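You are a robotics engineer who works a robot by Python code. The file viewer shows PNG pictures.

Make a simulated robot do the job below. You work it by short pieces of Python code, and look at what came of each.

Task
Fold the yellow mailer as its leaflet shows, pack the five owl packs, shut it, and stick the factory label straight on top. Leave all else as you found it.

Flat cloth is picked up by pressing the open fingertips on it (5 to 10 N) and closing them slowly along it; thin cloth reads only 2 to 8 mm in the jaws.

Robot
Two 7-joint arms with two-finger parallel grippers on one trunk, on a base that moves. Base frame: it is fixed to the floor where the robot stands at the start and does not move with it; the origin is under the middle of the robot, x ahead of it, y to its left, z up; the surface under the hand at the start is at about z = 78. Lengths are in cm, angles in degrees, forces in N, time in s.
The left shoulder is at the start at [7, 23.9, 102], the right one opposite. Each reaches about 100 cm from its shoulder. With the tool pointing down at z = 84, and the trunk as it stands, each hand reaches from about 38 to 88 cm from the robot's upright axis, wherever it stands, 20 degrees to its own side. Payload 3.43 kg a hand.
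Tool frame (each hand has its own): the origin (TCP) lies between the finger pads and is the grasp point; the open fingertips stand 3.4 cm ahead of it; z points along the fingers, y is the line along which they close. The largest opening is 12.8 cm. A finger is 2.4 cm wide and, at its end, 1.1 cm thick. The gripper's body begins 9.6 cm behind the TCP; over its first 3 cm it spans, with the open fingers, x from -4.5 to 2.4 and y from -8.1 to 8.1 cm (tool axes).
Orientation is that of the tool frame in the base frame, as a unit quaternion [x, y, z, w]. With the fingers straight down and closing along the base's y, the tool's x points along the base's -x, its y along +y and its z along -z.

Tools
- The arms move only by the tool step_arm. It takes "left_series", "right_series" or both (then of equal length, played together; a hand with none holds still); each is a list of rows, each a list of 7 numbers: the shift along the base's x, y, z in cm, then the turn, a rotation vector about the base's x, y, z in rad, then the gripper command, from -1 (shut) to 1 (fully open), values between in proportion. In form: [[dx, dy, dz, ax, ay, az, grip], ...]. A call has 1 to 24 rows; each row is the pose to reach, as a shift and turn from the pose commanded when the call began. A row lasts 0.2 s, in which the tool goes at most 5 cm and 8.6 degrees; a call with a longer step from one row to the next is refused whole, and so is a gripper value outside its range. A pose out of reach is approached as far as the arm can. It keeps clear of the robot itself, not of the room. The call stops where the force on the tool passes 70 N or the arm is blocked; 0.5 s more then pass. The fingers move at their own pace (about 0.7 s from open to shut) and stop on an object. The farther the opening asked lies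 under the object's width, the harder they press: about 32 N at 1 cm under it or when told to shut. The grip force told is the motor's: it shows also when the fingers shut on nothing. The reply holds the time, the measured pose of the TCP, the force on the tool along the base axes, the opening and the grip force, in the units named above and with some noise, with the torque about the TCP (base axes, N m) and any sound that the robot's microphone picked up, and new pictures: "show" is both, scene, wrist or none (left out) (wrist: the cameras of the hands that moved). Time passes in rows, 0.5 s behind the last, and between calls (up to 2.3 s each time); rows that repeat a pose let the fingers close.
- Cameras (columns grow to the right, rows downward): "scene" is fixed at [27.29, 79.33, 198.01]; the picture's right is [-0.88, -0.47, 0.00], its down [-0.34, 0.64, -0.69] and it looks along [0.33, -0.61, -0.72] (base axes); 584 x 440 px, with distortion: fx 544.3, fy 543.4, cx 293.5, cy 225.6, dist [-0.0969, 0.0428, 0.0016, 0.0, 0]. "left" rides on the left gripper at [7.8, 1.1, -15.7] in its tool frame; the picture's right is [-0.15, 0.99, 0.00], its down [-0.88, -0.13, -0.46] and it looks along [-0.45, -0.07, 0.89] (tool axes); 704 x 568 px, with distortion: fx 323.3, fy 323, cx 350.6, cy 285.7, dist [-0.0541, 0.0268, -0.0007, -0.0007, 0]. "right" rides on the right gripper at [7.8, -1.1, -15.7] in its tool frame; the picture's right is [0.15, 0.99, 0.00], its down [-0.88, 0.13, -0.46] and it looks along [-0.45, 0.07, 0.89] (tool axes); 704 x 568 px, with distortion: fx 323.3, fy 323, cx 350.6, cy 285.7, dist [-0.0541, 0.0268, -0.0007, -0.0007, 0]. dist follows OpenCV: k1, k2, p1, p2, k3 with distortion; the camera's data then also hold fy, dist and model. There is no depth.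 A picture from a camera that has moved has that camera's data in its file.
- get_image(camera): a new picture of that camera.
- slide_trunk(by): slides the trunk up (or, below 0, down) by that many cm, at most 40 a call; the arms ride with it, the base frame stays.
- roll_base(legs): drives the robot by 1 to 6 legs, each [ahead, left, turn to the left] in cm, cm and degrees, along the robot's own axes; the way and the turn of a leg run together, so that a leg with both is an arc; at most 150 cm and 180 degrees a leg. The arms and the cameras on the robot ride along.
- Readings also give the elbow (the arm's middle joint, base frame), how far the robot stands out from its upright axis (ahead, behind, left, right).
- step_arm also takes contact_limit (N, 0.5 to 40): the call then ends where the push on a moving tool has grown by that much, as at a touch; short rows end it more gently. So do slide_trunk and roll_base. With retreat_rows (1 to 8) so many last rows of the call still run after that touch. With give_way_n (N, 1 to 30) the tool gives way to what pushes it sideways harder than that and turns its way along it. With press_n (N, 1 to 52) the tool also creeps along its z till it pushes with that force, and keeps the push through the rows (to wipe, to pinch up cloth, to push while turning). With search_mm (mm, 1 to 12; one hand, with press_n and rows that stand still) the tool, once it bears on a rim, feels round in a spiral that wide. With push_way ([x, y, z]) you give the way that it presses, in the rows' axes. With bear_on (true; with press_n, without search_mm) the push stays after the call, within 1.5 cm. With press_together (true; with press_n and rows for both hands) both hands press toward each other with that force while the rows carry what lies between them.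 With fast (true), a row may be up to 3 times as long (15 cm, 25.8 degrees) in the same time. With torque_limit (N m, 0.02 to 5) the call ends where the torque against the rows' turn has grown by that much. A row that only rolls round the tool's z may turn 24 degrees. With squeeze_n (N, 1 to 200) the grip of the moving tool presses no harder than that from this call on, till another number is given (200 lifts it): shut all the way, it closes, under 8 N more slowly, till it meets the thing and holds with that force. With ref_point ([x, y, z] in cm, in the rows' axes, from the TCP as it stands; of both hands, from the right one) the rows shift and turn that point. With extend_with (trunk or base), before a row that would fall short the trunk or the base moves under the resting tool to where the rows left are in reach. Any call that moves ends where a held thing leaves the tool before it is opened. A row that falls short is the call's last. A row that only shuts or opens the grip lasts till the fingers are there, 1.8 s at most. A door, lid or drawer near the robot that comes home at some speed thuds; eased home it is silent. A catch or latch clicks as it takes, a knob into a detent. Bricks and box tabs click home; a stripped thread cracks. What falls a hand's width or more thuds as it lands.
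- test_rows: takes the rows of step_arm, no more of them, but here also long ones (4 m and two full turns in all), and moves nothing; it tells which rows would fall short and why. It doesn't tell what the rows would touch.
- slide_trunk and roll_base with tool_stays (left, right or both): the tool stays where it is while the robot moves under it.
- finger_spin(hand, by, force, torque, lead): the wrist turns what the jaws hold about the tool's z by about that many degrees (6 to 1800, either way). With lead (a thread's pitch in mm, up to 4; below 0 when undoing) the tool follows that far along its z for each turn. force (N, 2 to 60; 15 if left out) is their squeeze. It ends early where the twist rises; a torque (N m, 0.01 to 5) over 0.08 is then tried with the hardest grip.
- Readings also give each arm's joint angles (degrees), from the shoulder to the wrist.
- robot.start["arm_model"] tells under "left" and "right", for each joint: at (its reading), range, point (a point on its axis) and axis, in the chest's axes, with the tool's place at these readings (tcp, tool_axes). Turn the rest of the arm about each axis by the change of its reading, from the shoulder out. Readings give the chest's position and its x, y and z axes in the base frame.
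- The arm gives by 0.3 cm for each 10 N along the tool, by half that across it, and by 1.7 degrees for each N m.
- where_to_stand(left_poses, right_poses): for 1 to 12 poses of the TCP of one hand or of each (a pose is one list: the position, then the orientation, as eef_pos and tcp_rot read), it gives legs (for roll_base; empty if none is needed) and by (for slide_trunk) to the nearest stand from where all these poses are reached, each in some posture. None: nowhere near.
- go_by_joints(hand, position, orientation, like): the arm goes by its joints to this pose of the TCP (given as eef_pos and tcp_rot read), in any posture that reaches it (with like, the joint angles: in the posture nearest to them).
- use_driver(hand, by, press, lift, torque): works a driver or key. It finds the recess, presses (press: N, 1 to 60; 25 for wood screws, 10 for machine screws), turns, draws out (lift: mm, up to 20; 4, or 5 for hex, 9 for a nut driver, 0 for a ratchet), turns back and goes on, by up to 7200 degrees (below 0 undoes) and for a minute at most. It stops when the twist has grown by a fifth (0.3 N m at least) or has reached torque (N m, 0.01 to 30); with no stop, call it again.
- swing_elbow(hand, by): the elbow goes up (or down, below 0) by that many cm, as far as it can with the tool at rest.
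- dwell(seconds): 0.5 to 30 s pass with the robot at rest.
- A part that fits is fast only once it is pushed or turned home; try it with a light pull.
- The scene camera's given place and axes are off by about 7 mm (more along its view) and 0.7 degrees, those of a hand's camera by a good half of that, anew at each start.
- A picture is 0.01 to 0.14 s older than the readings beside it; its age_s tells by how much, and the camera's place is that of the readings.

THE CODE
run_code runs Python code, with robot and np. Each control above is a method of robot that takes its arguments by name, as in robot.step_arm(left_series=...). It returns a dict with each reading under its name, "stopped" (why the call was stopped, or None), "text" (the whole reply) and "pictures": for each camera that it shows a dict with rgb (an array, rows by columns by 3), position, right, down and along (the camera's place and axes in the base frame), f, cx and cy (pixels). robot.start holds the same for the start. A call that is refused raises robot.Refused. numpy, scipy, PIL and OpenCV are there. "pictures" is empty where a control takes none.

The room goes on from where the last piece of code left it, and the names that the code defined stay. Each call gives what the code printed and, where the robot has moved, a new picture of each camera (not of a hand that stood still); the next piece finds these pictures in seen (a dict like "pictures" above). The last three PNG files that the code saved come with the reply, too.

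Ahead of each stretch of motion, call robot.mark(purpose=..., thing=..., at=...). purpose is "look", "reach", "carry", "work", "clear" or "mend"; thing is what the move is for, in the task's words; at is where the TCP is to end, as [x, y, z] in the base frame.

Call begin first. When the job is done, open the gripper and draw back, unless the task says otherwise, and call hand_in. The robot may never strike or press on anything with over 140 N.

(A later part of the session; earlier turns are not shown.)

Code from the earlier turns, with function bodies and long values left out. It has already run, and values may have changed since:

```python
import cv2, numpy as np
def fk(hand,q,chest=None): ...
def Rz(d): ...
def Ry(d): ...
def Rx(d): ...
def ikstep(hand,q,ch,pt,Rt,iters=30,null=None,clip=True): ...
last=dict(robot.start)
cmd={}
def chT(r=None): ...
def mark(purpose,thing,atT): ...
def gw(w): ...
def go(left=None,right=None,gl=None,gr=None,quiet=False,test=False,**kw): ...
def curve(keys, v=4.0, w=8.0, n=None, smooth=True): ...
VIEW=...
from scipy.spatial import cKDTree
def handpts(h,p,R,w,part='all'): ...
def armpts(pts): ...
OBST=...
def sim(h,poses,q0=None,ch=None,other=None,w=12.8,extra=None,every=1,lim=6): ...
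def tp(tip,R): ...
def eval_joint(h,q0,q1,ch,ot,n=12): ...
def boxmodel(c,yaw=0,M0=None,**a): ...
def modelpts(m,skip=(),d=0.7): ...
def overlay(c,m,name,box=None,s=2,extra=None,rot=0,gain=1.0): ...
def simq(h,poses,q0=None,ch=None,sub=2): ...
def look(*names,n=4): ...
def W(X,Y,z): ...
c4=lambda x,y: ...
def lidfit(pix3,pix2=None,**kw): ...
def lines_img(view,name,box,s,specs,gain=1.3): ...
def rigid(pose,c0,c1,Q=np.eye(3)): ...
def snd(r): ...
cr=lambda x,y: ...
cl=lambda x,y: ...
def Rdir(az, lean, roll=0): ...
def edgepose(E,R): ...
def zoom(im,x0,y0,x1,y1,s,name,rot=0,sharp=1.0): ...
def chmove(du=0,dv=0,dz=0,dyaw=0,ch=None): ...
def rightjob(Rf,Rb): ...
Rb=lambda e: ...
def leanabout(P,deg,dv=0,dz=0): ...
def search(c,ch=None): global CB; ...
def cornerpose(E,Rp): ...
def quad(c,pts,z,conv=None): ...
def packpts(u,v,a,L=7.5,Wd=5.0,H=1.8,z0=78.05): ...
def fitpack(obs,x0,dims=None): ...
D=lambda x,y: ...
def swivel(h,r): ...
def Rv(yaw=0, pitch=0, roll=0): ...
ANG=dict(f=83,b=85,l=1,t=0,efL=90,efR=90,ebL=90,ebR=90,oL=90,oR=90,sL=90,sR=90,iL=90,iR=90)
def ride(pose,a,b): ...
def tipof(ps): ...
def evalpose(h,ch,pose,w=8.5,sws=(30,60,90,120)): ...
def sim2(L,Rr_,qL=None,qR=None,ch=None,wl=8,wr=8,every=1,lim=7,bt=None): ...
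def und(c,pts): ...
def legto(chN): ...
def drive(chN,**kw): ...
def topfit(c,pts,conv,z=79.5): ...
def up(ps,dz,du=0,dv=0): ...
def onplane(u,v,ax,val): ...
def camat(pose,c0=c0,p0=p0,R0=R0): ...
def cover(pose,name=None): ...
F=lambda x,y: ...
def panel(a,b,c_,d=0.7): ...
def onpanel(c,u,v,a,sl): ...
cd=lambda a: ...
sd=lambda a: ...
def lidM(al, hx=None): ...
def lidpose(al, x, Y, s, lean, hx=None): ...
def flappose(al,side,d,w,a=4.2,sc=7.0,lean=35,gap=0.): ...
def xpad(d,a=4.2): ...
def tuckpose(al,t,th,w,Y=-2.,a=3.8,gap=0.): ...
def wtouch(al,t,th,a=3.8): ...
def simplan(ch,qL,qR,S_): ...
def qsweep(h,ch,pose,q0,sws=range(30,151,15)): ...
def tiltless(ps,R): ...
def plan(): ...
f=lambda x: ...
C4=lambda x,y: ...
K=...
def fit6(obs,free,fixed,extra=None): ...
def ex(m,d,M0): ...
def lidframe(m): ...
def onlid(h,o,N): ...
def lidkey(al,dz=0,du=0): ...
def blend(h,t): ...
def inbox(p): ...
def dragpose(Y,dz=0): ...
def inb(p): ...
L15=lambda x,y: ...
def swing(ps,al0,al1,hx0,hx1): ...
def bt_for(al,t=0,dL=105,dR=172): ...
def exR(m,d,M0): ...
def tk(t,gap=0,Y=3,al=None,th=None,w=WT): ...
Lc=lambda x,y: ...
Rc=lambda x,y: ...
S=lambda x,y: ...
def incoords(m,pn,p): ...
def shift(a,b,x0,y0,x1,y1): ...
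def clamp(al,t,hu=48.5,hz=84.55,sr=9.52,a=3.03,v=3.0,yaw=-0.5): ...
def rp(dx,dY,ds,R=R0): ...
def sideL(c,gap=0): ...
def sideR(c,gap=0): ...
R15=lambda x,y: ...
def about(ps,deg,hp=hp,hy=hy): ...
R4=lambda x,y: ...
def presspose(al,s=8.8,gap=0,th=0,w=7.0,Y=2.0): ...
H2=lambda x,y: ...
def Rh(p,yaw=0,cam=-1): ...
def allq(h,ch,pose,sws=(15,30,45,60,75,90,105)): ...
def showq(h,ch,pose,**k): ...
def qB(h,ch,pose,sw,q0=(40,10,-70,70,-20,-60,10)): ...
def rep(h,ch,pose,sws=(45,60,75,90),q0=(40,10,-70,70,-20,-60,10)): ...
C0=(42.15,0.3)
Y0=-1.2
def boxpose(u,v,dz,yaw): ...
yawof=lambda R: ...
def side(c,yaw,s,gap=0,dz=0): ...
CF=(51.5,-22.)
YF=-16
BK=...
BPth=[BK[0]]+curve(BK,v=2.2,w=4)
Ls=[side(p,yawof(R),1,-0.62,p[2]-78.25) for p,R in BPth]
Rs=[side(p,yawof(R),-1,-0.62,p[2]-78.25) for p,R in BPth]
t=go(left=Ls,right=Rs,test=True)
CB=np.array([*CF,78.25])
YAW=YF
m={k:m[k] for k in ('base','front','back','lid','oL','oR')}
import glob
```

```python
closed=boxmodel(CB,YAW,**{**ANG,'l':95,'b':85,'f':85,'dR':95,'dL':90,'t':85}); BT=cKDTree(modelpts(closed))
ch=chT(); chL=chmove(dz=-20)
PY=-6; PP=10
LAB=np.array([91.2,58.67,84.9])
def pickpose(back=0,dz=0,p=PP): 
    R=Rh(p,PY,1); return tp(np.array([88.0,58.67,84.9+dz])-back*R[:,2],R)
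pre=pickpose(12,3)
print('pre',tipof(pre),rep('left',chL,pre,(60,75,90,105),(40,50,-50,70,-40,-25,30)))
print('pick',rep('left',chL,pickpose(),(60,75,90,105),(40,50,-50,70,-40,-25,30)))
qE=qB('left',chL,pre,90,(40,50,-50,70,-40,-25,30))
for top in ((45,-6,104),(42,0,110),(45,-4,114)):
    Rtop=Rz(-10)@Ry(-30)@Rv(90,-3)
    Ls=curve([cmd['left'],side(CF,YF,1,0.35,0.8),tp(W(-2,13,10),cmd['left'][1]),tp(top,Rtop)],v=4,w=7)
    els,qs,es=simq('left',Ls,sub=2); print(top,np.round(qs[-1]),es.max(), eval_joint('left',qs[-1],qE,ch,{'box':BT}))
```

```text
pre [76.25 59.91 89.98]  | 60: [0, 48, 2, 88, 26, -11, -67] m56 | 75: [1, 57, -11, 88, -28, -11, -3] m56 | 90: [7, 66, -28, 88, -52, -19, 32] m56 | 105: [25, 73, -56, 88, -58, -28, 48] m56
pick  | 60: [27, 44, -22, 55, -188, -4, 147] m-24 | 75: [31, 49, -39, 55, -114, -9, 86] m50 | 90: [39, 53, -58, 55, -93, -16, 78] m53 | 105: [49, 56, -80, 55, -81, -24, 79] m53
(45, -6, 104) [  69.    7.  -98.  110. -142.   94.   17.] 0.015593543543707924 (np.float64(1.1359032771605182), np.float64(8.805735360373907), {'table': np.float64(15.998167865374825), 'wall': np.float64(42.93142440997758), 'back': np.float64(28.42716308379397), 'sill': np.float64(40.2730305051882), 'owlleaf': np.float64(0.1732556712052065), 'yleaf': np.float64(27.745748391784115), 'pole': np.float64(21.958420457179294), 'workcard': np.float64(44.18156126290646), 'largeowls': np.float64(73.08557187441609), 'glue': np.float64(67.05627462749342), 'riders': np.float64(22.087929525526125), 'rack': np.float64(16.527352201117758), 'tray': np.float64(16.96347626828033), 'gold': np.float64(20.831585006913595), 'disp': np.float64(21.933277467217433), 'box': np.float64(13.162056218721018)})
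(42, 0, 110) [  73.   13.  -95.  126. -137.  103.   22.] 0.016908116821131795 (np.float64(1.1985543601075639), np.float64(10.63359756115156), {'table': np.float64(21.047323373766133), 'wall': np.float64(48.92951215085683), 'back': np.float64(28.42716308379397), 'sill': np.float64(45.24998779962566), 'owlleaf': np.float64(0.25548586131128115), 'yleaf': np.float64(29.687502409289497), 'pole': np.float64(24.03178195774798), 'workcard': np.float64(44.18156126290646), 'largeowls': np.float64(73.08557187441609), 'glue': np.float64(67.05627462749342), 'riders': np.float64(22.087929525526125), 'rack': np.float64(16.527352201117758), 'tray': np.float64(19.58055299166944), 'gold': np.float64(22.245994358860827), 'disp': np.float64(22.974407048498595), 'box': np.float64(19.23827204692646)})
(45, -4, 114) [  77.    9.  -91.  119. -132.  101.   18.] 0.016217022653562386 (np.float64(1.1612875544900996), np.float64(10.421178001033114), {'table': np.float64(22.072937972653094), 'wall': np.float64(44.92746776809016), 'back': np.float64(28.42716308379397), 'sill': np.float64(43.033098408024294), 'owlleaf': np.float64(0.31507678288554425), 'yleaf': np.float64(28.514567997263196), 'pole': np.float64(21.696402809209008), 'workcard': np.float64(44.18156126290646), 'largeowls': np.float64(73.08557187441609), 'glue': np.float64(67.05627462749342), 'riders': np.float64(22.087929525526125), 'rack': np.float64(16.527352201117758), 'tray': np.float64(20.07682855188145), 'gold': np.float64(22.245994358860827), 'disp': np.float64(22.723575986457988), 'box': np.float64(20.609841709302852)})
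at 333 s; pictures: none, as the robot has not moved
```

```python
def evalj(h,q0,q1,ch,n=16):
    tips=[];dl=99;dt=99
    for t in np.linspace(0,1,n+1):
        q=np.array(q0)*(1-t)+np.array(q1)*t; p,R,pts,_=fk(h,q,ch); tips.append(p+3.4*R[:,2])
        A=np.concatenate([handpts(h,p,R,7)[::4],armpts(pts)[::2]]); dl=min(dl,OBST['owlleaf'].query(A)[0].min()); dt=min(dt,BT.query(A)[0].min())
    tips=np.array(tips); return np.linalg.norm(np.diff(tips,axis=0),axis=1).sum(),dl,dt,tips
starts={}
for top,pt in (((45,-6,104),30),((36,0,100),20),((34,10,102),20),((36,20,104),25),((44,-2,116),30),((40,10,114),30)):
    Rtop=Rz(-10)@Ry(-pt)@Rv(90,-3)
    Ls=curve([cmd['left'],side(CF,YF,1,0.35,0.8),tp(W(-3,13,10),cmd['left'][1]),tp(top,Rtop)],v=4,w=7)
    els,qs,es=simq('left',Ls,sub=1); starts[top]=qs[-1]
for back,dz in ((12,3),(20,4),(28,4)):
  for sw in (90,105):
    qE=qB('left',chL,pickpose(back,dz),sw,(25,73,-56,88,-58,-28,48)); print('end',tipof(pickpose(back,dz)),sw,np.round(qE))
    for top,q0 in starts.items():
        L_,dl,dt,tips=evalj('left',q0,qE,ch); print('   ',top,'len %.0f leaf %.1f box %.0f'%(L_,dl,dt),np.round(tips[4]),np.round(tips[8]),np.round(tips[12]))
```

```text
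end [76.25 59.91 89.98] 90 [  7.  66. -28.  88. -52. -19.  32.]
    (45, -6, 104) len 86 leaf 0.1 box 14 [41. -5. 98.] [ 50.   0. 100.] [ 67.  23. 103.]
    (36, 0, 100) len 89 leaf 0.0 box 16 [32. -2. 97.] [ 44.   1. 100.] [ 65.  22. 103.]
    (34, 10, 102) len 90 leaf 0.2 box 22 [30.  6. 98.] [ 41.   5. 101.] [ 63.  22. 104.]
    (36, 20, 104) len 76 leaf 0.2 box 28 [36. 15. 97.] [44. 14. 99.] [ 63.  28. 104.]
    (44, -2, 116) len 87 leaf 1.1 box 24 [ 40.  -4. 110.] [ 50.  -0. 110.] [ 68.  22. 109.]
    (40, 10, 114) len 89 leaf 1.5 box 26 [ 35.   5. 108.] [ 44.   4. 110.] [ 65.  21. 110.]
end [76.25 59.91 89.98] 105 [ 25.  73. -56.  88. -58. -28.  48.]
    (45, -6, 104) len 85 leaf 0.2 box 14 [42. -3. 96.] [50.  3. 97.] [ 67.  24. 101.]
    (36, 0, 100) len 86 leaf 0.2 box 17 [34.  1. 95.] [44.  4. 96.] [ 64.  23. 100.]
    (34, 10, 102) len 85 leaf 0.3 box 23 [30.  8. 97.] [40.  8. 98.] [ 62.  24. 101.]
    (36, 20, 104) len 76 leaf 0.4 box 28 [36. 15. 96.] [43. 15. 97.] [ 62.  28. 101.]
    (44, -2, 116) len 85 leaf 0.1 box 22 [ 41.  -2. 108.] [ 50.   2. 107.] [ 68.  22. 106.]
    (40, 10, 114) len 86 leaf 0.1 box 26 [ 35.   7. 106.] [ 44.   6. 106.] [ 64.  22. 106.]
end [68.41 60.73 92.37] 90 [-20.  66.  -2. 102. -44. -20.  20.]
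    (45, -6, 104) len 90 leaf 0.2 box 16 [ 36.  -7. 100.] [ 45.   1. 104.] [ 61.  27. 105.]
    (36, 0, 100) len 92 leaf 1.0 box 20 [28. -3. 99.] [ 40.   2. 104.] [ 59.  26. 106.]
    (34, 10, 102) len 92 leaf 2.6 box 26 [ 25.   4. 101.] [ 36.   5. 106.] [ 57.  25. 108.]
    (36, 20, 104) len 74 leaf 3.3 box 29 [33. 15. 98.] [ 39.  15. 103.] [ 57.  30. 108.]
    (44, -2, 116) len 88 leaf 2.6 box 26 [ 36.  -5. 111.] [ 45.   1. 114.] [ 62.  26. 112.]
    (40, 10, 114) len 91 leaf 3.9 box 30 [ 30.   4. 109.] [ 39.   4. 114.] [ 59.  24. 113.]
end [68.41 60.73 92.37] 105 [-15.  76. -17. 102. -54. -29.  40.]
    (45, -6, 104) len 86 leaf 0.4 box 14 [37. -5. 97.] [46.  4. 99.] [ 60.  30. 102.]
    (36, 0, 100) len 87 leaf 0.7 box 19 [29. -1. 97.] [40.  5. 99.] [ 58.  29. 102.]
    (34, 10, 102) len 86 leaf 2.6 box 26 [26.  6. 99.] [ 36.   8. 102.] [ 56.  28. 104.]
    (36, 20, 104) len 71 leaf 3.1 box 30 [33. 16. 97.] [39. 17. 99.] [ 56.  32. 104.]
    (44, -2, 116) len 84 leaf 0.4 box 24 [ 37.  -3. 109.] [ 46.   4. 109.] [ 61.  28. 107.]
    (40, 10, 114) len 85 leaf 3.0 box 28 [ 31.   6. 107.] [ 39.   7. 109.] [ 58.  27. 109.]
end [60.58 61.55 93.76] 90 [ 139.  120. -161.  113.  -41.  -18.   13.]
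    (45, -6, 104) len 77 leaf 3.6 box 19 [ 55.  17. 102.] [ 58.  33. 109.] [ 62.  46. 117.]
    (36, 0, 100) len 75 leaf 9.2 box 20 [45. 21. 99.] [ 51.  33. 106.] [ 59.  44. 116.]
    (34, 10, 102) len 68 leaf 12.6 box 28 [ 39.  27. 100.] [ 44.  33. 106.] [ 56.  42. 116.]
    (36, 20, 104) len 57 leaf 13.8 box 34 [ 40.  27. 101.] [ 43.  35. 106.] [ 55.  44. 116.]
    (44, -2, 116) len 72 leaf 11.7 box 31 [ 51.  17. 112.] [ 54.  29. 115.] [ 61.  43. 121.]
    (40, 10, 114) len 64 leaf 14.7 box 35 [ 42.  25. 109.] [ 45.  30. 113.] [ 56.  40. 120.]
end [60.58 61.55 93.76] 105 [-49.  70.  16. 113. -56. -28.  36.]
    (45, -6, 104) len 90 leaf 6.3 box 16 [34. -7. 99.] [ 43.   6. 100.] [ 54.  35. 103.]
    (36, 0, 100) len 90 leaf 7.9 box 20 [26. -3. 99.] [ 37.   6. 102.] [ 52.  33. 103.]
    (34, 10, 102) len 88 leaf 9.0 box 27 [ 23.   4. 101.] [ 33.   8. 105.] [ 51.  31. 106.]
    (36, 20, 104) len 68 leaf 10.3 box 31 [31. 16. 97.] [ 36.  19. 101.] [ 50.  35. 106.]
    (44, -2, 116) len 86 leaf 7.3 box 26 [ 34.  -5. 110.] [ 43.   5. 110.] [ 55.  33. 108.]
    (40, 10, 114) len 86 leaf 9.1 box 31 [ 29.   4. 109.] [ 36.   8. 112.] [ 52.  30. 110.]
at 333 s; pictures: none, as the robot has not moved
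```

```python
starts={}
for top,pt,yw in (((42,28,108),25,10),((45,38,108),25,25),((48,45,110),30,30),((52,50,110),30,35)):
    Rtop=Rz(yw)@Ry(-pt)@Rv(90,-3)
    Ls=curve([cmd['left'],side(CF,YF,1,0.35,0.8),tp(W(-3,13,10),cmd['left'][1]),tp((43,6,101),Rz(-5)@Ry(-22)@Rv(90,-3)),tp(top,Rtop)],v=4.6,w=7)
    els,qs,es=simq('left',Ls,sub=1); starts[top]=qs[-1]; print(top,len(Ls),np.round(qs[-1]),np.round(els[-1]),'q5 min',qs[:,4].min().round())
for back,dz in ((10,2.5),(15,3)):
  for sw in (90,105):
    qE=qB('left',chL,pickpose(back,dz),sw,(25,73,-56,88,-58,-28,48)); print('end',tipof(pickpose(back,dz)),sw,np.round(qE))
    for top,q0 in starts.items():
        L_,dl,dt,tips=evalj('left',q0,qE,ch); print('   ',top,'len %.0f leaf %.1f'%(L_,dl),np.round(tips[4]),np.round(tips[8]),np.round(tips[12]))
```

```text
(42, 28, 108) 13 [  42.   45.  -61.  142. -140.  113.    8.] [ 34.  58. 123.] q5 min -140.0
(45, 38, 108) 15 [  65.   65.  -91.  144. -138.   94.   28.] [ 33.  68. 137.] q5 min -139.0
(48, 45, 110) 17 [  39.   72.  -58.  142. -142.   97.   16.] [ 26.  72. 134.] q5 min -142.0
(52, 50, 110) 18 [  71.   78.  -93.  133. -137.   84.   20.] [ 27.  73. 141.] q5 min -139.0
end [78.21 59.7  89.14] 90 [ 14.  65. -35.  83. -56. -18.  37.]
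    (42, 28, 108) len 72 leaf 0.3 [ 42.  21. 101.] [ 50.  18. 103.] [ 67.  30. 106.]
    (45, 38, 108) len 70 leaf 0.3 [ 45.  29. 102.] [ 53.  24. 104.] [ 69.  33. 108.]
    (48, 45, 110) len 62 leaf 0.5 [ 49.  36. 104.] [ 56.  30. 105.] [ 69.  37. 109.]
    (52, 50, 110) len 59 leaf 0.8 [ 53.  40. 105.] [ 60.  33. 106.] [ 72.  38. 110.]
end [78.21 59.7  89.14] 105 [ 31.  70. -63.  83. -60. -28.  52.]
    (42, 28, 108) len 71 leaf 0.1 [ 42.  22. 100.] [ 49.  19. 101.] [ 66.  30. 104.]
    (45, 38, 108) len 66 leaf 0.1 [ 44.  31. 101.] [ 52.  26. 102.] [ 68.  35. 105.]
    (48, 45, 110) len 60 leaf 0.3 [ 48.  37. 103.] [ 55.  32. 103.] [ 68.  38. 106.]
    (52, 50, 110) len 54 leaf 0.4 [ 53.  41. 104.] [ 59.  36. 104.] [ 71.  41. 107.]
end [73.31 60.21 90.5 ] 90 [ -3.  66. -19.  93. -50. -19.  28.]
    (42, 28, 108) len 72 leaf 1.4 [ 40.  21. 102.] [ 46.  18. 105.] [ 63.  30. 109.]
    (45, 38, 108) len 72 leaf 2.4 [ 42.  28. 103.] [ 49.  22. 106.] [ 64.  32. 110.]
    (48, 45, 110) len 64 leaf 2.9 [ 46.  35. 104.] [ 52.  29. 107.] [ 65.  36. 111.]
    (52, 50, 110) len 63 leaf 3.0 [ 51.  38. 105.] [ 56.  30. 107.] [ 67.  37. 112.]
end [73.31 60.21 90.5 ] 105 [ 12.  74. -44.  93. -57. -29.  45.]
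    (42, 28, 108) len 69 leaf 0.1 [ 40.  22. 101.] [ 46.  20. 102.] [ 62.  31. 106.]
    (45, 38, 108) len 66 leaf 0.8 [ 42.  30. 102.] [ 48.  26. 104.] [ 63.  35. 107.]
    (48, 45, 110) len 60 leaf 1.1 [ 46.  36. 103.] [ 52.  31. 104.] [ 64.  38. 108.]
    (52, 50, 110) len 56 leaf 1.2 [ 51.  40. 104.] [ 56.  34. 105.] [ 66.  40. 109.]
at 333 s; pictures: none, as the robot has not moved
```

```python
starts={}
for top,pt,rl,yw in (((44,-8,100),40,-20,-16),((44,-8,108),40,-30,-16),((42,0,108),35,-35,-16),((45,5,114),35,-40,-10),((45,20,112),40,-35,0),((48,30,114),45,-30,0)):
    Rtop=Rz(yw)@Ry(-pt)@Rv(90,rl)
    Ls=curve([cmd['left'],side(CF,YF,1,0.35,0.8),tp(W(-3,13,10),cmd['left'][1]),tp(top,Rtop)],v=4.6,w=7)
    els,qs,es=simq('left',Ls,sub=1); starts[top]=qs[-1]; print(top,len(Ls),np.round(qs[-1]),np.round(els[-1]),'q5 min',qs[:,4].min().round(),es.max().round(1))
for back,dz in ((12,3),(16,5)):
  for sw in (90,):
    qE=qB('left',chL,pickpose(back,dz),sw,(25,73,-56,88,-58,-28,48)); print('end',tipof(pickpose(back,dz)),sw,np.round(qE))
    for top,q0 in starts.items():
        L_,dl,dt,tips=evalj('left',q0,qE,ch); print('   ',top,'len %.0f leaf %.1f'%(L_,dl),np.round(tips[4]),np.round(tips[8]),np.round(tips[12]))
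```

```text
(44, -8, 100) 7 [  77.   13. -120.  115. -163.   69.   30.] [ 47.  33. 135.] q5 min -163.0 3.7
(44, -8, 108) 8 [  65.   23.  -96.  123. -162.   65.    8.] [ 45.  41. 128.] q5 min -162.0 0.0
(42, 0, 108) 8 [  63.   37.  -95.  131. -158.   55.    4.] [ 42.  51. 129.] q5 min -158.0 0.0
(45, 5, 114) 10 [  66.   47.  -91.  136. -151.   51.    3.] [ 41.  58. 133.] q5 min -151.0 0.0
(45, 20, 112) 12 [  24.   62.  -51.  142. -153.   53.  -15.] [ 25.  69. 126.] q5 min -163.0 1.6
(48, 30, 114) 14 [  23.   80.  -52.  143. -161.   43.   -6.] [ 21.  75. 137.] q5 min -162.0 0.8
end [76.25 59.91 89.98] 90 [  7.  66. -28.  88. -52. -19.  32.]
    (44, -8, 100) len 85 leaf 0.1 [42. -5. 96.] [50.  1. 99.] [ 67.  23. 103.]
    (44, -8, 108) len 80 leaf 0.2 [ 45.  -4. 103.] [ 54.   5. 104.] [ 69.  27. 106.]
    (42, 0, 108) len 74 leaf 0.5 [ 45.   2. 105.] [ 55.  10. 107.] [ 69.  29. 108.]
    (45, 5, 114) len 68 leaf 3.9 [ 48.   7. 111.] [ 58.  14. 112.] [ 70.  31. 112.]
    (45, 20, 112) len 56 leaf 2.6 [ 49.  20. 108.] [ 57.  25. 109.] [ 69.  38. 111.]
    (48, 30, 114) len 48 leaf 4.8 [ 51.  29. 110.] [ 59.  31. 111.] [ 70.  41. 113.]
end [72.33 60.32 92.68] 90 [ -7.  68. -13.  97. -43. -20.  21.]
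    (44, -8, 100) len 89 leaf 0.2 [39. -6. 97.] [ 47.   1. 101.] [ 64.  25. 105.]
    (44, -8, 108) len 79 leaf 0.7 [ 43.  -4. 104.] [ 52.   6. 107.] [ 65.  29. 109.]
    (42, 0, 108) len 72 leaf 2.5 [ 43.   2. 107.] [ 52.  10. 109.] [ 66.  31. 111.]
    (45, 5, 114) len 66 leaf 5.8 [ 46.   6. 112.] [ 55.  14. 114.] [ 67.  32. 114.]
    (45, 20, 112) len 54 leaf 5.7 [ 47.  20. 109.] [ 54.  24. 112.] [ 66.  38. 114.]
    (48, 30, 114) len 47 leaf 7.5 [ 50.  28. 111.] [ 56.  30. 114.] [ 66.  40. 116.]
at 333 s; pictures: none, as the robot has not moved
```

```python
chL=chmove(dz=-18)
qP=qB('left',chL,pickpose(),95,(39,53,-58,55,-93,-16,78)); print('pick',np.round(qP))
def stickpose(dz=0,p=18,dx=0): return tp(W(-2.85+dx,-2.16,8.3+dz),Rz(YAW)@Ry(p-PP)@Rh(PP,PY,1))
K=[pickpose(),pickpose(9,4),tp((73,54,104),Rh(14,-6,1)),tp((64,36,113),Rh(20,-14,1)),tp((57,10,113),Rh(22,-24,1)),tp((50,-14,103),Rh(20,-26,1)),stickpose(4)]
Ls=curve(K,v=4.8,w=7); print(len(Ls))
sim('left',Ls,q0=qP,ch=chL,w=0.5,every=2,lim=9)
for pt,ln in ((25,0),(15,0),(25,-10)):
    Rr_=Rz(YAW)@Ry(-pt)@Rv(90,ln)
    Rs=curve([cmd['right'],side(CF,YF,-1,1.2,0.8),tp(W(1,-13,10),cmd['right'][1]),tp(W(4,-8,17),Rr_)],v=4,w=7)
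    q=simq('right',Rs,sub=1)[1][-1]
    for dz in np.linspace(0,-18,7): q,e,pts=ikstep('right',q,chmove(dz=dz),*Rs[-1])
    print('right',pt,ln); sim('right',[Rs[-1],tp(W(3.5,-2,6.6),Rr_),tp(W(-3.5,-2,6.6),Rr_)],q0=q,ch=chL,w=3,lim=12)
```

```text
Traceback (most recent call last):
  File "code270", line 3, in <module>
    qP=qB('left',chL,pickpose(),95,(39,53,-58,55,-93,-16,78)); print('pick',np.round(qP))
  File "code259", line 7, in qB
    return least_squares(f,q0).x
           ~~~~~~~~~~~~~^^^^^^
  File "code259", line 6, in f
    pp,RR,pts,_=fk(h,q,ch); return np.r_[pp-pose[0],20*Rot.from_matrix(pose[1]@RR.T).as_rotvec(),0.05*(pts[3]-so[sw])]
                                                                                                              ~~^^^^
KeyError: 95
at 333 s; pictures: none, as the robot has not moved
```

```python
qP=qB('left',chL,pickpose(),90,(39,53,-58,55,-93,-16,78)); print('pick',np.round(qP))
def stickpose(dz=0,p=18,dx=0): return tp(W(-2.85+dx,-2.16,8.3+dz),Rz(YAW)@Ry(p-PP)@Rh(PP,PY,1))
K=[pickpose(),pickpose(9,4),tp((73,54,104),Rh(14,-6,1)),tp((64,36,113),Rh(20,-14,1)),tp((57,10,113),Rh(22,-24,1)),tp((50,-14,103),Rh(20,-26,1)),stickpose(4)]
Ls=curve(K,v=4.8,w=7); print(len(Ls))
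sim('left',Ls,q0=qP,ch=chL,w=0.5,every=2,lim=9)
for pt,ln in ((25,0),(15,0),(25,-10)):
    Rr_=Rz(YAW)@Ry(-pt)@Rv(90,ln)
    Rs=curve([cmd['right'],side(CF,YF,-1,1.2,0.8),tp(W(1,-13,10),cmd['right'][1]),tp(W(4,-8,17),Rr_)],v=4,w=7)
    q=simq('right',Rs,sub=1)[1][-1]
    for dz in np.linspace(0,-18,7): q,e,pts=ikstep('right',q,chmove(dz=dz),*Rs[-1])
    print('right',pt,ln); sim('right',[Rs[-1],tp(W(3.5,-2,6.6),Rr_),tp(W(-3.5,-2,6.6),Rr_)],q0=q,ch=chL,w=3,lim=12)
```

```text
pick [  39.   51.  -59.   50. -101.  -18.   85.]
26
0 tip [85.65 59.16 85.92] el [ 29.  65. 106.] q [ 32  54 -51  59 -92 -16  73]  {'table': 3.8, 'riders': 8.1, 'rack': 3.7, 'tray': 1.9, 'gold': 4.0, 'disp': 4.0}
2 tip [78.33 59.5  91.64] el [ 22.  72. 110.] q [ 18  67 -41  84 -54 -20  38]  {'rack': 6.5, 'tray': 8.2}
4 tip [74.93 56.62 99.82] el [ 22.  75. 119.] q [ 25  79 -50 102 -28 -29  21]  {}
6 tip [ 71.16  51.34 106.54] el [ 21.  76. 123.] q [ 33  84 -52 117  -8 -37   5]  {}
8 tip [ 67.28  43.93 111.11] el [ 22.  76. 123.] q [ 39  83 -51 130   8 -48  -9]  {'owlleaf': 7.4}
10 tip [ 63.74  35.25 113.  ] el [ 26.  73. 119.] q [ 46  74 -50 139  16 -63 -18]  {'owlleaf': 8.0}
12 tip [ 61.02  25.98 113.03] el [ 33.  66. 114.] q [ 50  60 -53 143  16 -78 -22]  {'owlleaf': 8.7}
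14 tip [ 58.72  16.6  113.02] el [ 39.  57. 110.] q [ 55  45 -57 143  13 -91 -24]  {}
16 tip [ 56.23   7.32 112.84] el [ 43.  47. 108.] q [ 58  30 -63 140   8 -99 -25]  {}
18 tip [ 53.59  -1.43 110.35] el [ 43.  37. 106.] q [  57   18  -70  133   -1 -103  -24]  {}
20 tip [ 51.17  -9.52 106.06] el [ 41.  30. 103.] q [  55    8  -77  123  -10 -101  -21]  {}
22 tip [ 49.38 -16.8  100.42] el [ 38.  25. 101.] q [ 51   0 -83 109 -17 -96 -16]  {}
24 tip [ 48.35 -22.09  92.82] el [33. 20. 99.] q [ 46  -7 -88  93 -25 -89  -8]  {}
25 tip [ 48.17 -23.29  90.55] el [32. 19. 98.] q [ 45  -9 -89  87 -27 -87  -6]  {}
right 25 0
0 tip [ 53.14 -30.79  95.25] el [ 15. -42. 106.] q [ 47  40 -39 108  45 -98 -46]  {'wall': 7.0, 'sill': 0.8}
1 tip [ 54.31 -24.89  84.85] el [ 15. -38. 101.] q [ 41  34 -46 103  34 -91 -43]  {'table': 5.7, 'wall': 11.4, 'sill': 4.9}
2 tip [ 47.58 -22.96  84.85] el [ 11. -40. 100.] q [ 35  38 -45 116  33 -95 -37]  {'table': 5.7, 'wall': 9.8, 'sill': 3.3}
right 15 0
0 tip [ 53.14 -30.79  95.25] el [ 18. -41. 108.] q [  52   37  -40   99   51 -105  -49]  {'wall': 8.2, 'sill': 2.6}
1 tip [ 54.31 -24.89  84.85] el [ 18. -37. 103.] q [ 46  31 -46  95  43 -97 -46]  {'table': 6.1, 'sill': 5.8}
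2 tip [ 47.58 -22.96  84.85] el [ 14. -39. 101.] q [  40   36  -45  109   43 -101  -39]  {'table': 6.1, 'wall': 10.5, 'sill': 4.0}
right 25 -10
0 tip [ 53.14 -30.79  95.25] el [ 18. -40. 106.] q [  50   36  -44  107   36 -107  -43]  {'wall': 9.1, 'sill': 2.9}
1 tip [ 54.31 -24.89  84.85] el [ 18. -36. 101.] q [ 44  30 -50 102  26 -99 -39]  {'table': 5.5, 'sill': 7.1}
2 tip [ 47.58 -22.96  84.85] el [ 14. -37. 100.] q [  38   33  -50  115   25 -105  -34]  {'table': 5.5, 'sill': 5.8}
at 333 s; pictures: none, as the robot has not moved
```

```python
for dz in (0,-5,-9):
    print(dz,rep('left',chmove(dz=dz),stickpose(),(45,60,75,90)))
chS=chmove(dz=-3)
q0=simq('left',curve([pickpose(),pickpose(9,4)],n=3),qP,chL,sub=1)[1][-1]
K=[up(pickpose(9,4),15),tp((72,50,112),Rh(16,-8,1)),tp((64,32,115),Rh(22,-16,1)),tp((56,8,113),Rh(22,-24,1)),tp((50,-14,103),Rh(20,-26,1)),stickpose(4)]
Ls=curve(K,v=4.8,w=7); print(len(Ls))
sim('left',Ls+[stickpose(),stickpose(0,18,-6)],q0=q0,ch=chS,w=0.5,every=3,lim=9)
for top,pt,ln in (((52,-23,112),15,0),((50,-20,112),10,-5),((54,-26,110),20,-10)):
    Rr_=Rz(YAW)@Ry(-pt)@Rv(90,ln)
    Rs=curve([cmd['right'],side(CF,YF,-1,1.2,0.8),tp(W(1,-13,10),cmd['right'][1]),tp(top,Rr_)],v=4,w=7)
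    q=simq('right',Rs,sub=1)[1][-1]
    print('right',top,pt,ln); sim('right',[Rs[-1]],q0=q,w=3,lim=12); sim('right',[up(Rs[-1],-18)],q0=q,ch=chL,w=3,lim=12)
    sim('right',[up(Rs[-1],-3),tp(W(3.5,-2,6.6),Rr_),tp(W(-3.5,-2,6.6),Rr_)],q0=q,ch=chS,w=3,lim=12)
```

```text
0  | 45: [30, -17, -91, 45, -48, -62, 19] m6 | 60: [36, -18, -103, 45, -37, -66, 24] m5 | 75: [41, -19, -116, 45, -25, -69, 30] m4 | 90: [45, -22, -128, 45, -14, -72, 37] m1
-5  | 45: [32, -13, -89, 59, -43, -68, 10] m10 | 60: [39, -14, -101, 59, -33, -73, 17] m9 | 75: [46, -16, -113, 59, -22, -77, 24] m7 | 90: [52, -19, -125, 59, -11, -79, 32] m4
-9  | 45: [34, -11, -88, 68, -40, -72, 4] m12 | 60: [42, -12, -100, 68, -30, -77, 12] m11 | 75: [49, -14, -111, 68, -20, -81, 20] m9 | 90: [56, -17, -122, 68, -9, -83, 29] m6
22
0 tip [ 77.79  58.04 106.96] el [ 23.  72. 126.] q [ 19  68 -44  87 -49 -22  34]  {}
3 tip [ 70.62  47.46 112.74] el [ 23.  74. 132.] q [ 29  76 -56 114 -18 -39   8]  {}
6 tip [ 64.95  34.42 114.96] el [ 26.  71. 129.] q [ 36  69 -60 129  -4 -55  -9]  {}
9 tip [ 60.06  20.89 114.5 ] el [ 32.  63. 121.] q [ 39  52 -64 135  -6 -72 -17]  {}
12 tip [ 55.78   7.27 112.89] el [ 35.  50. 115.] q [ 41  33 -70 132 -12 -83 -22]  {}
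15 tip [ 52.12  -5.59 108.33] el [ 34.  38. 110.] q [ 39  15 -77 118 -23 -84 -21]  {}
18 tip [ 49.39 -16.8  100.36] el [ 29.  28. 108.] q [ 35   1 -82  94 -33 -77 -12]  {}
21 tip [ 48.17 -23.29  90.55] el [ 24.  19. 107.] q [ 31 -12 -85  64 -44 -68   4]  {}
23 tip [ 42.4  -21.64  86.55] el [ 20.  20. 105.] q [ 26 -12 -89  63 -49 -71   9]  {'table': 7.2}
right (52, -23, 112) 15 0
0 tip [ 52. -23. 112.] el [ 20. -38. 124.] q [  51   32  -43  105   48 -109  -40]  {'wall': 11.4}
0 tip [ 52. -23.  94.] el [ 20. -38. 106.] q [  51   32  -43  105   48 -109  -40]  {'wall': 11.4, 'sill': 5.1}
0 tip [ 52. -23. 109.] el [ 20. -38. 121.] q [  51   32  -43  105   48 -109  -40]  {'wall': 11.4}
1 tip [ 54.31 -24.89  84.85] el [ 16. -34. 113.] q [ 38  28 -49  81  35 -79 -50]  {'table': 6.1, 'sill': 11.3}
2 tip [ 47.58 -22.96  84.85] el [ 11. -36. 112.] q [ 31  33 -50  95  33 -82 -43]  {'table': 6.1, 'sill': 8.8}
right (50, -20, 112) 10 -5
0 tip [ 50. -20. 112.] el [ 22. -37. 126.] q [  57   30  -53  105   53 -113  -32]  {}
0 tip [ 50. -20.  94.] el [ 22. -37. 108.] q [  57   30  -53  105   53 -113  -32]  {'sill': 6.2}
0 tip [ 50. -20. 109.] el [ 22. -37. 123.] q [  57   30  -53  105   53 -113  -32]  {}
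1 tip [ 54.31 -24.89  84.85] el [ 19. -34. 116.] q [ 45  27 -59  76  40 -82 -46]  {'table': 6.2}
2 tip [ 47.58 -22.96  84.85] el [ 15. -36. 114.] q [ 39  32 -60  91  38 -86 -39]  {'table': 6.2, 'sill': 9.8}
right (54, -26, 110) 20 -10
0 tip [ 54. -26. 110.] el [ 20. -37. 123.] q [  51   31  -48  102   36 -109  -41]  {}
0 tip [ 54. -26.  92.] el [ 20. -37. 105.] q [  51   31  -48  102   36 -109  -41]  {'sill': 5.9}
0 tip [ 54. -26. 107.] el [ 20. -37. 120.] q [  51   31  -48  102   36 -109  -41]  {}
1 tip [ 54.31 -24.89  84.85] el [ 16. -33. 113.] q [ 38  26 -55  83  23 -83 -41]  {'table': 5.7}
2 tip [ 47.58 -22.96  84.85] el [ 12. -34. 111.] q [ 32  30 -56  97  21 -88 -35]  {'table': 5.7, 'sill': 9.9}
at 333 s; pictures: none, as the robot has not moved
```

```python
Rtop=Rz(-10)@Ry(-35)@Rv(90,-40)
Ls=curve([cmd['left'],side(CF,YF,1,0.3,0.6),tp(W(-3,13.3,10),Rz(-2)@Rx(-4)@cmd['left'][1]),tp((45,4,117),Rtop)],v=4.4,w=7)
Rr_=Rz(YAW)@Ry(-16)@Rv(90,-2)
Rs=curve([cmd['right'],side(CF,YF,-1,1.0,0.6),tp(W(1,-13.2,10),cmd['right'][1]),tp((52.5,-23.5,109),Rr_)],n=len(Ls))
Ls=[side(CF,YF,1,0.25,0.3)]+Ls; Rs=[side(CF,YF,-1,0.5,0.3)]+Rs
qL,qR=sim2(Ls,Rs,wl=7,wr=7,every=2,lim=7)
pre=up(pickpose(15,3),2)
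for sw in (90,105):
    qE=qB('left',chL,pre,sw,(25,73,-56,88,-58,-28,48)); L_,dl,dt,tips=evalj('left',qL,qE,ch); print(sw,np.round(qE),'len %.0f leaf %.1f'%(L_,dl),np.round(tips[[4,8,12,16]]))
go(left=Ls,right=Rs,test=True)
```

```text
0  L tip [ 55.5 -10.1  81.6] el [ 39.  23. 122.] q [  57   -2 -101   57 -135   56  -16]  {'table': 2.0, 'owlleaf': 2.6, 'box': 0.4}
   R tip [ 48.5 -34.6  81.6] el [ 12. -37. 116.] q [ 35  33 -47  71  41 -74 -62]  {'table': 2.9, 'sill': 6.8, 'box': 0.6}
   pair 9.8
2  L tip [53.3 -8.8 86.3] el [ 42.  28. 124.] q [  60    5 -100   74 -137   61   -9]  {'table': 6.5, 'owlleaf': 4.4, 'box': 1.0}
   R tip [ 48.6 -35.1  85.1] el [ 12. -38. 117.] q [ 36  35 -47  76  43 -78 -60]  {'table': 6.4, 'sill': 6.4, 'box': 1.2}
   pair 12.4
4  L tip [50.4 -6.8 93.4] el [ 44.  35. 126.] q [  63   14  -98   95 -142   63   -2]  {'owlleaf': 5.4}
   R tip [ 49.2 -34.6  91.6] el [ 12. -40. 119.] q [ 38  37 -45  84  44 -85 -57]  {'box': 6.4}
   pair 16.4
6  L tip [ 48.1  -4.1 100.7] el [ 45.  41. 128.] q [  65   23  -96  112 -146   64    2]  {}
   R tip [ 50.1 -32.5  97.6] el [ 13. -40. 120.] q [ 41  38 -44  92  45 -92 -52]  {}
   pair 20.2
8  L tip [ 46.3  -0.9 107.9] el [ 44.  48. 130.] q [  66   33  -93  125 -148   62    4]  {}
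   R tip [ 51.1 -29.1 103. ] el [ 15. -40. 121.] q [ 44  36 -44  98  45 -98 -47]  {}
   pair 20.4
10  L tip [ 45.2   2.9 115.1] el [ 42.  55. 133.] q [  68   43  -89  135 -148   56    4]  {}
   R tip [ 52.2 -24.8 107.8] el [ 18. -38. 122.] q [  48   33  -45  103   44 -104  -42]  {}
   pair 19.1
11  L tip [ 45.   4. 117.] el [ 42.  57. 134.] q [  69   46  -88  137 -147   54    3]  {}
   R tip [ 52.5 -23.5 109. ] el [ 19. -38. 122.] q [  49   32  -45  104   44 -106  -41]  {}
   pair 18.9
90 [ -3.  66. -19.  93. -50. -19.  28.] len 68 leaf 5.0 [[ 47.   5. 115.]
 [ 56.  12. 115.]
 [ 68.  31. 113.]
 [ 73.  60. 111.]]
105 [ 12.  74. -44.  93. -57. -29.  45.] len 68 leaf 2.9 [[ 47.   6. 113.]
 [ 55.  14. 112.]
 [ 67.  32. 111.]
 [ 73.  60. 111.]]
test: every row is in reach
at 333 s; pictures: scene
```

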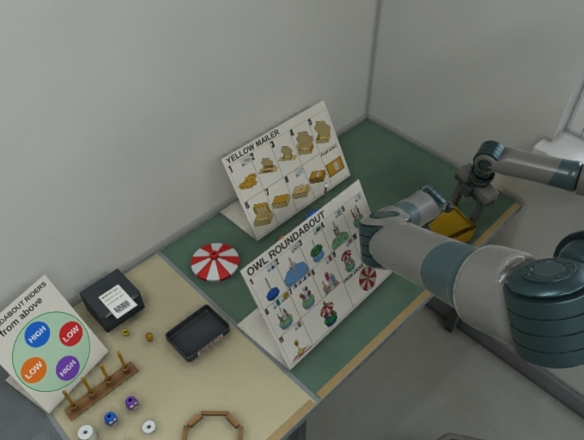

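```python
Ls=curve([cmd['left'],side(CF,YF,1,0.3,0.6),tp(W(-3,13.3,10),Rz(-2)@Rx(-4)@cmd['left'][1]),tp((45,4,119),Rtop)],v=4.4,w=7)
Rs=curve([cmd['right'],side(CF,YF,-1,1.0,0.6),tp(W(1,-13.2,10),cmd['right'][1]),tp((52.5,-23.5,109),Rr_)],n=len(Ls))
Ls=[side(CF,YF,1,0.25,0.3)]+Ls; Rs=[side(CF,YF,-1,0.5,0.3)]+Rs
mark('clear','yellow mailer',Ls[-1][0])
r=go(left=Ls,right=Rs,gl=[gw(7)]*7+[gw(3.0)],gr=[gw(7)]*7+[-1])
look('left','right','scene')
overlay(VIEW['left'],m,'l.png',s=1.5,gain=1.3)
overlay(VIEW['right'],m,'r.png',s=1.5,gain=1.3)
overlay(VIEW['scene'],m,'s.png',box=(390,170,510,280),s=8,gain=1.5)
```

```text
t 336.8 stopped: None {"left joints allow a turn about the tool's z of": [210.0, -240.0], "right joints allow a turn about the tool's z of": [220.0, -150.0], 'stops so far': 1}
  left tip [ 45.08   3.99 118.9 ] z [ 0.32 -0.71 -0.63] F [ 0.59 -0.55  0.5 ] M [ 0.03 -0.01  0.01] w 3.01 0.0 el [ 42.18  56.67 135.38] q [  71   45  -87  139 -145   56    5]
  right tip [ 52.51 -23.48 108.73] z [ 0.26 -0.11 -0.96] F [ 0.13 -0.07 -0.5 ] M [-0.01 -0.01  0.01] w 0.02 23.7 el [ 18.88 -38.57 123.44] q [  50   34  -48  105   46 -104  -39]
at 337 s; pictures: scene, right, left, l.png, r.png, s.png
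```

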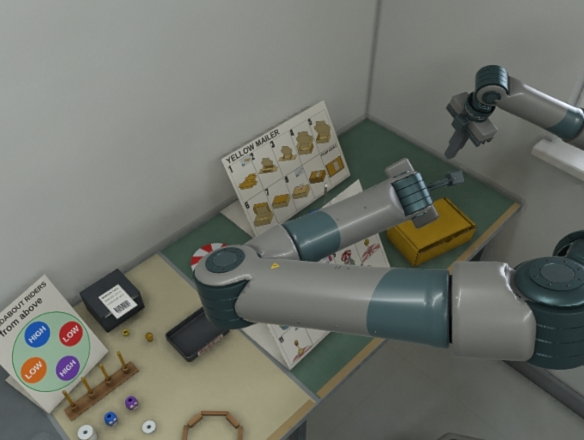

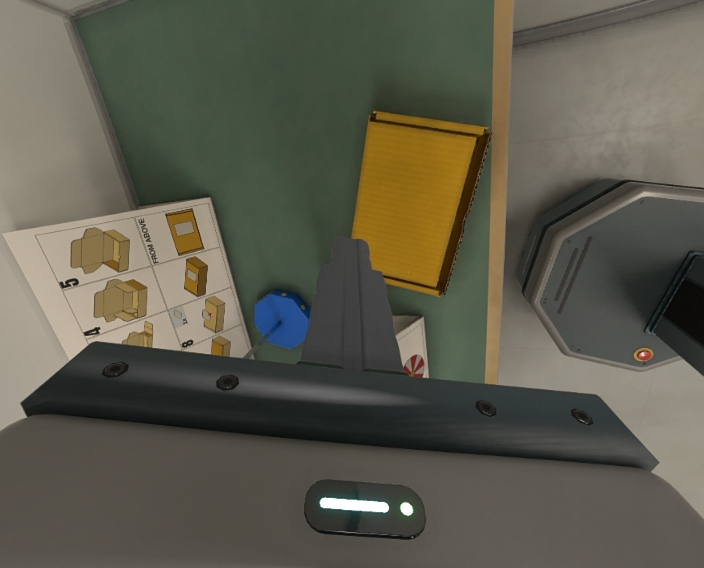

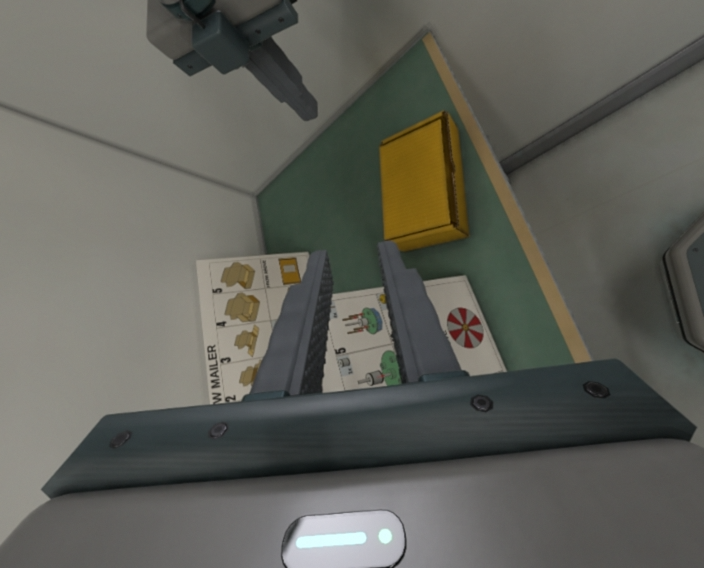

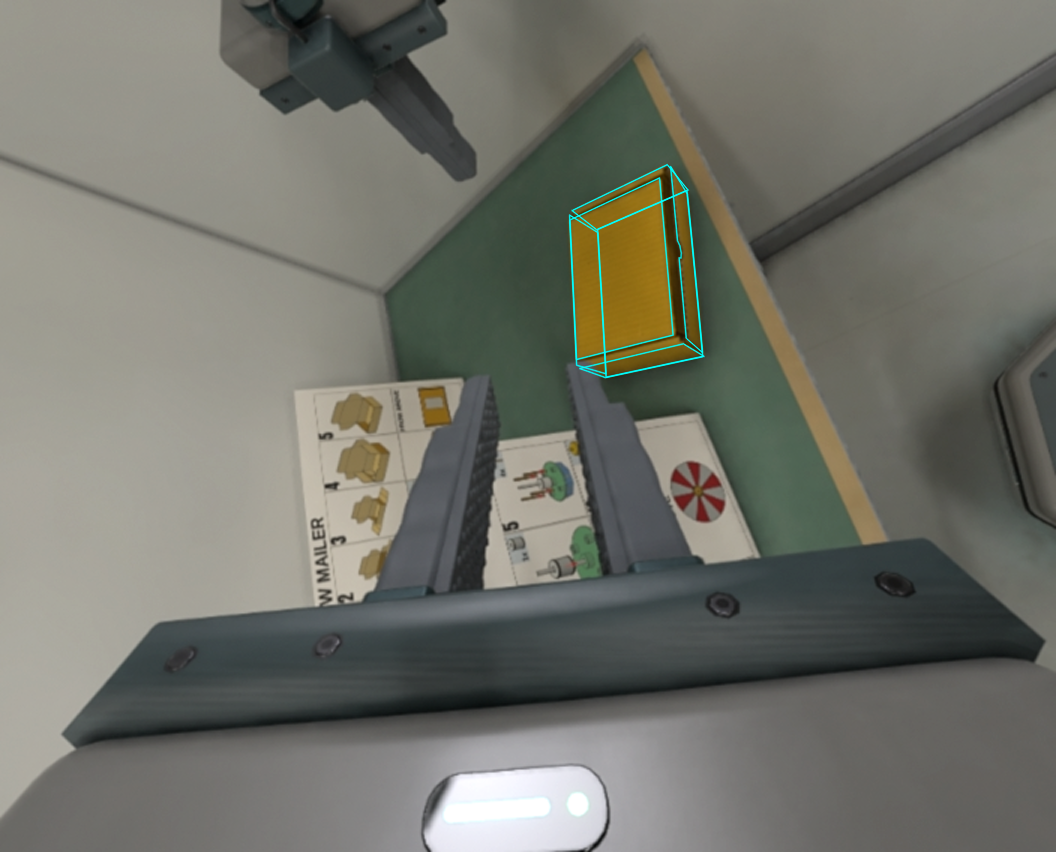

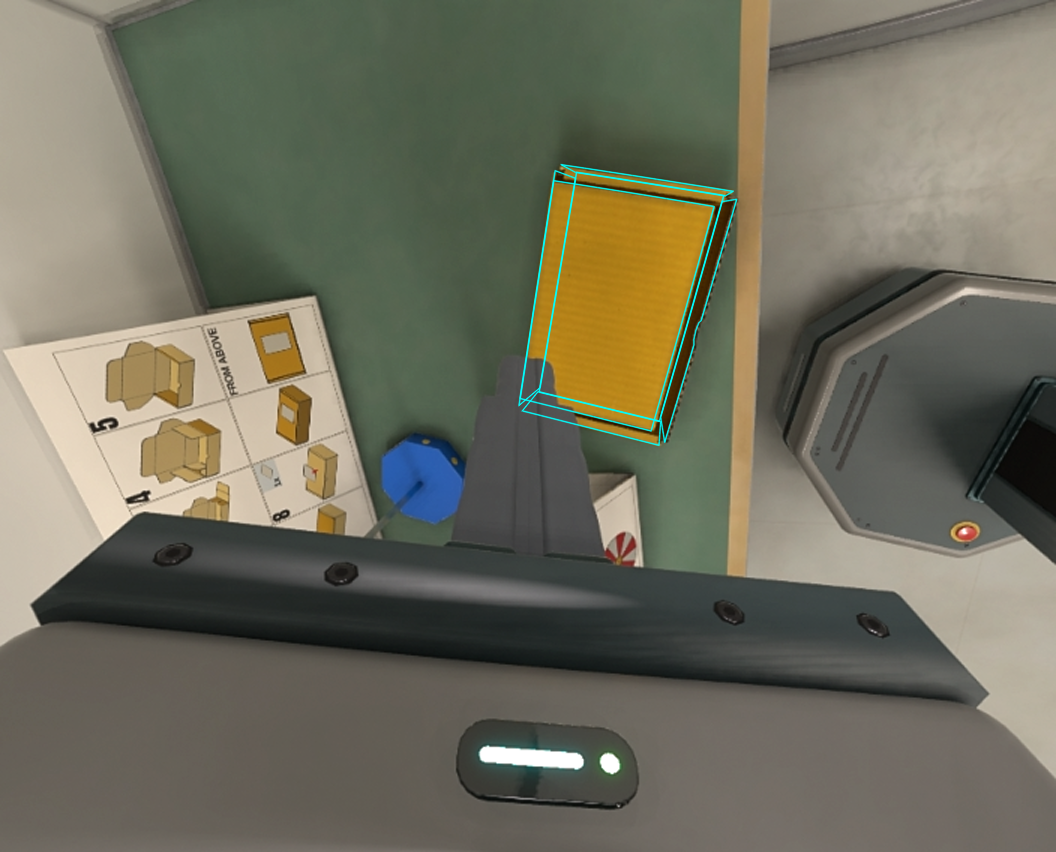

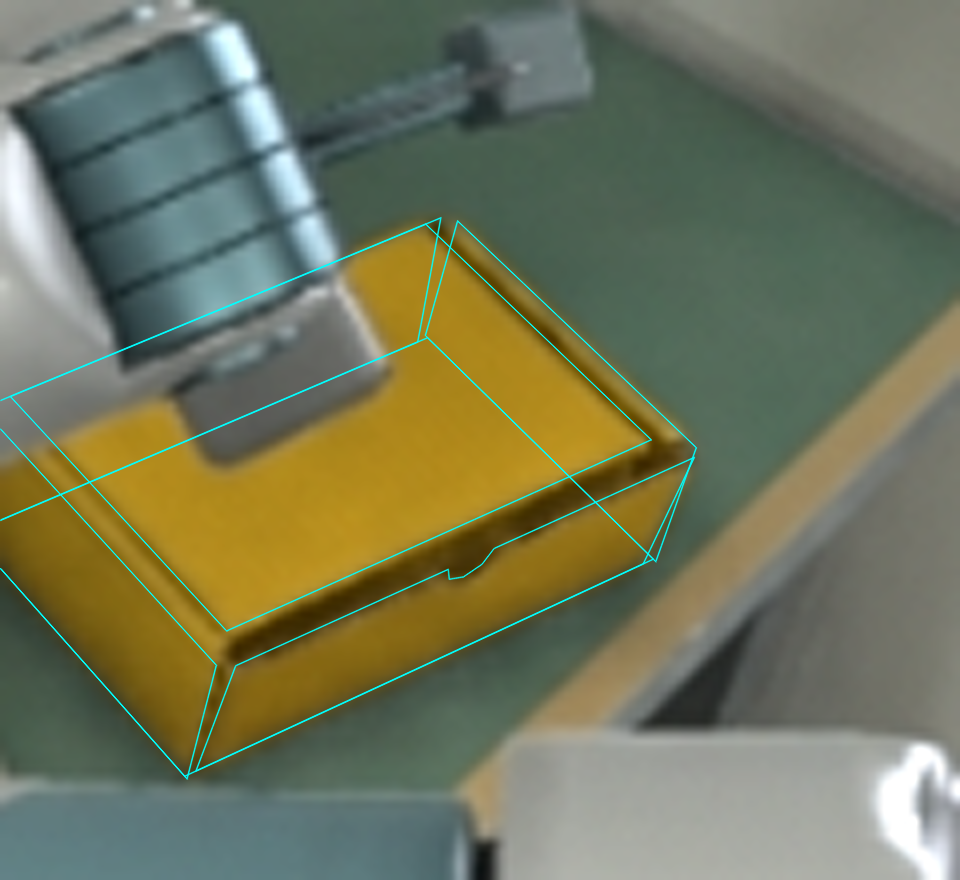

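```python
look('right','left',n=8)
VB={k:dict(v) for k,v in VIEW.items()}
zoom(np.clip(VIEW['right']['rgb']*1.4,0,255).astype(np.uint8),150,195,220,265,14,'a.png',sharp=0.3)
zoom(np.clip(VIEW['right']['rgb']*1.4,0,255).astype(np.uint8),335,95,505,310,4.6,'b.png',sharp=0.3)
qL=np.array(last['left_joint angles'])
for back,dz in ((15,8),(14,10)):
  pre=up(pickpose(back,3),dz-3)
  for sw in (90,105):
    qE=qB('left',chL,pre,sw,(25,73,-56,88,-58,-28,48)); L_,dl,dt,tips=evalj('left',qL,qE,ch); print(tipof(pre),sw,np.round(qE),'len %.0f leaf %.1f'%(L_,dl),np.round(tips[[4,8,12,16]]).tolist())
```

```text
[73.31 60.21 95.5 ] 90 [ -4.  68. -15.  96. -40. -20.  20.] len 69 leaf 7.8 [[46.0, 5.0, 117.0], [55.0, 12.0, 118.0], [68.0, 31.0, 117.0], [73.0, 60.0, 114.0]]
[73.31 60.21 95.5 ] 105 [ 11.  77. -42.  96. -51. -29.  41.] len 68 leaf 5.7 [[46.0, 6.0, 115.0], [54.0, 14.0, 115.0], [67.0, 32.0, 114.0], [73.0, 60.0, 114.0]]
[74.29 60.11 97.33] 90 [ -2.  70. -17.  97. -35. -20.  16.] len 69 leaf 9.5 [[45.0, 5.0, 117.0], [55.0, 12.0, 119.0], [68.0, 31.0, 118.0], [74.0, 60.0, 115.0]]
[74.29 60.11 97.33] 105 [ 17.  78. -46.  97. -47. -28.  39.] len 68 leaf 7.2 [[46.0, 7.0, 115.0], [55.0, 14.0, 116.0], [67.0, 32.0, 115.0], [74.0, 60.0, 115.0]]
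at 337 s; pictures: a.png, b.png
```

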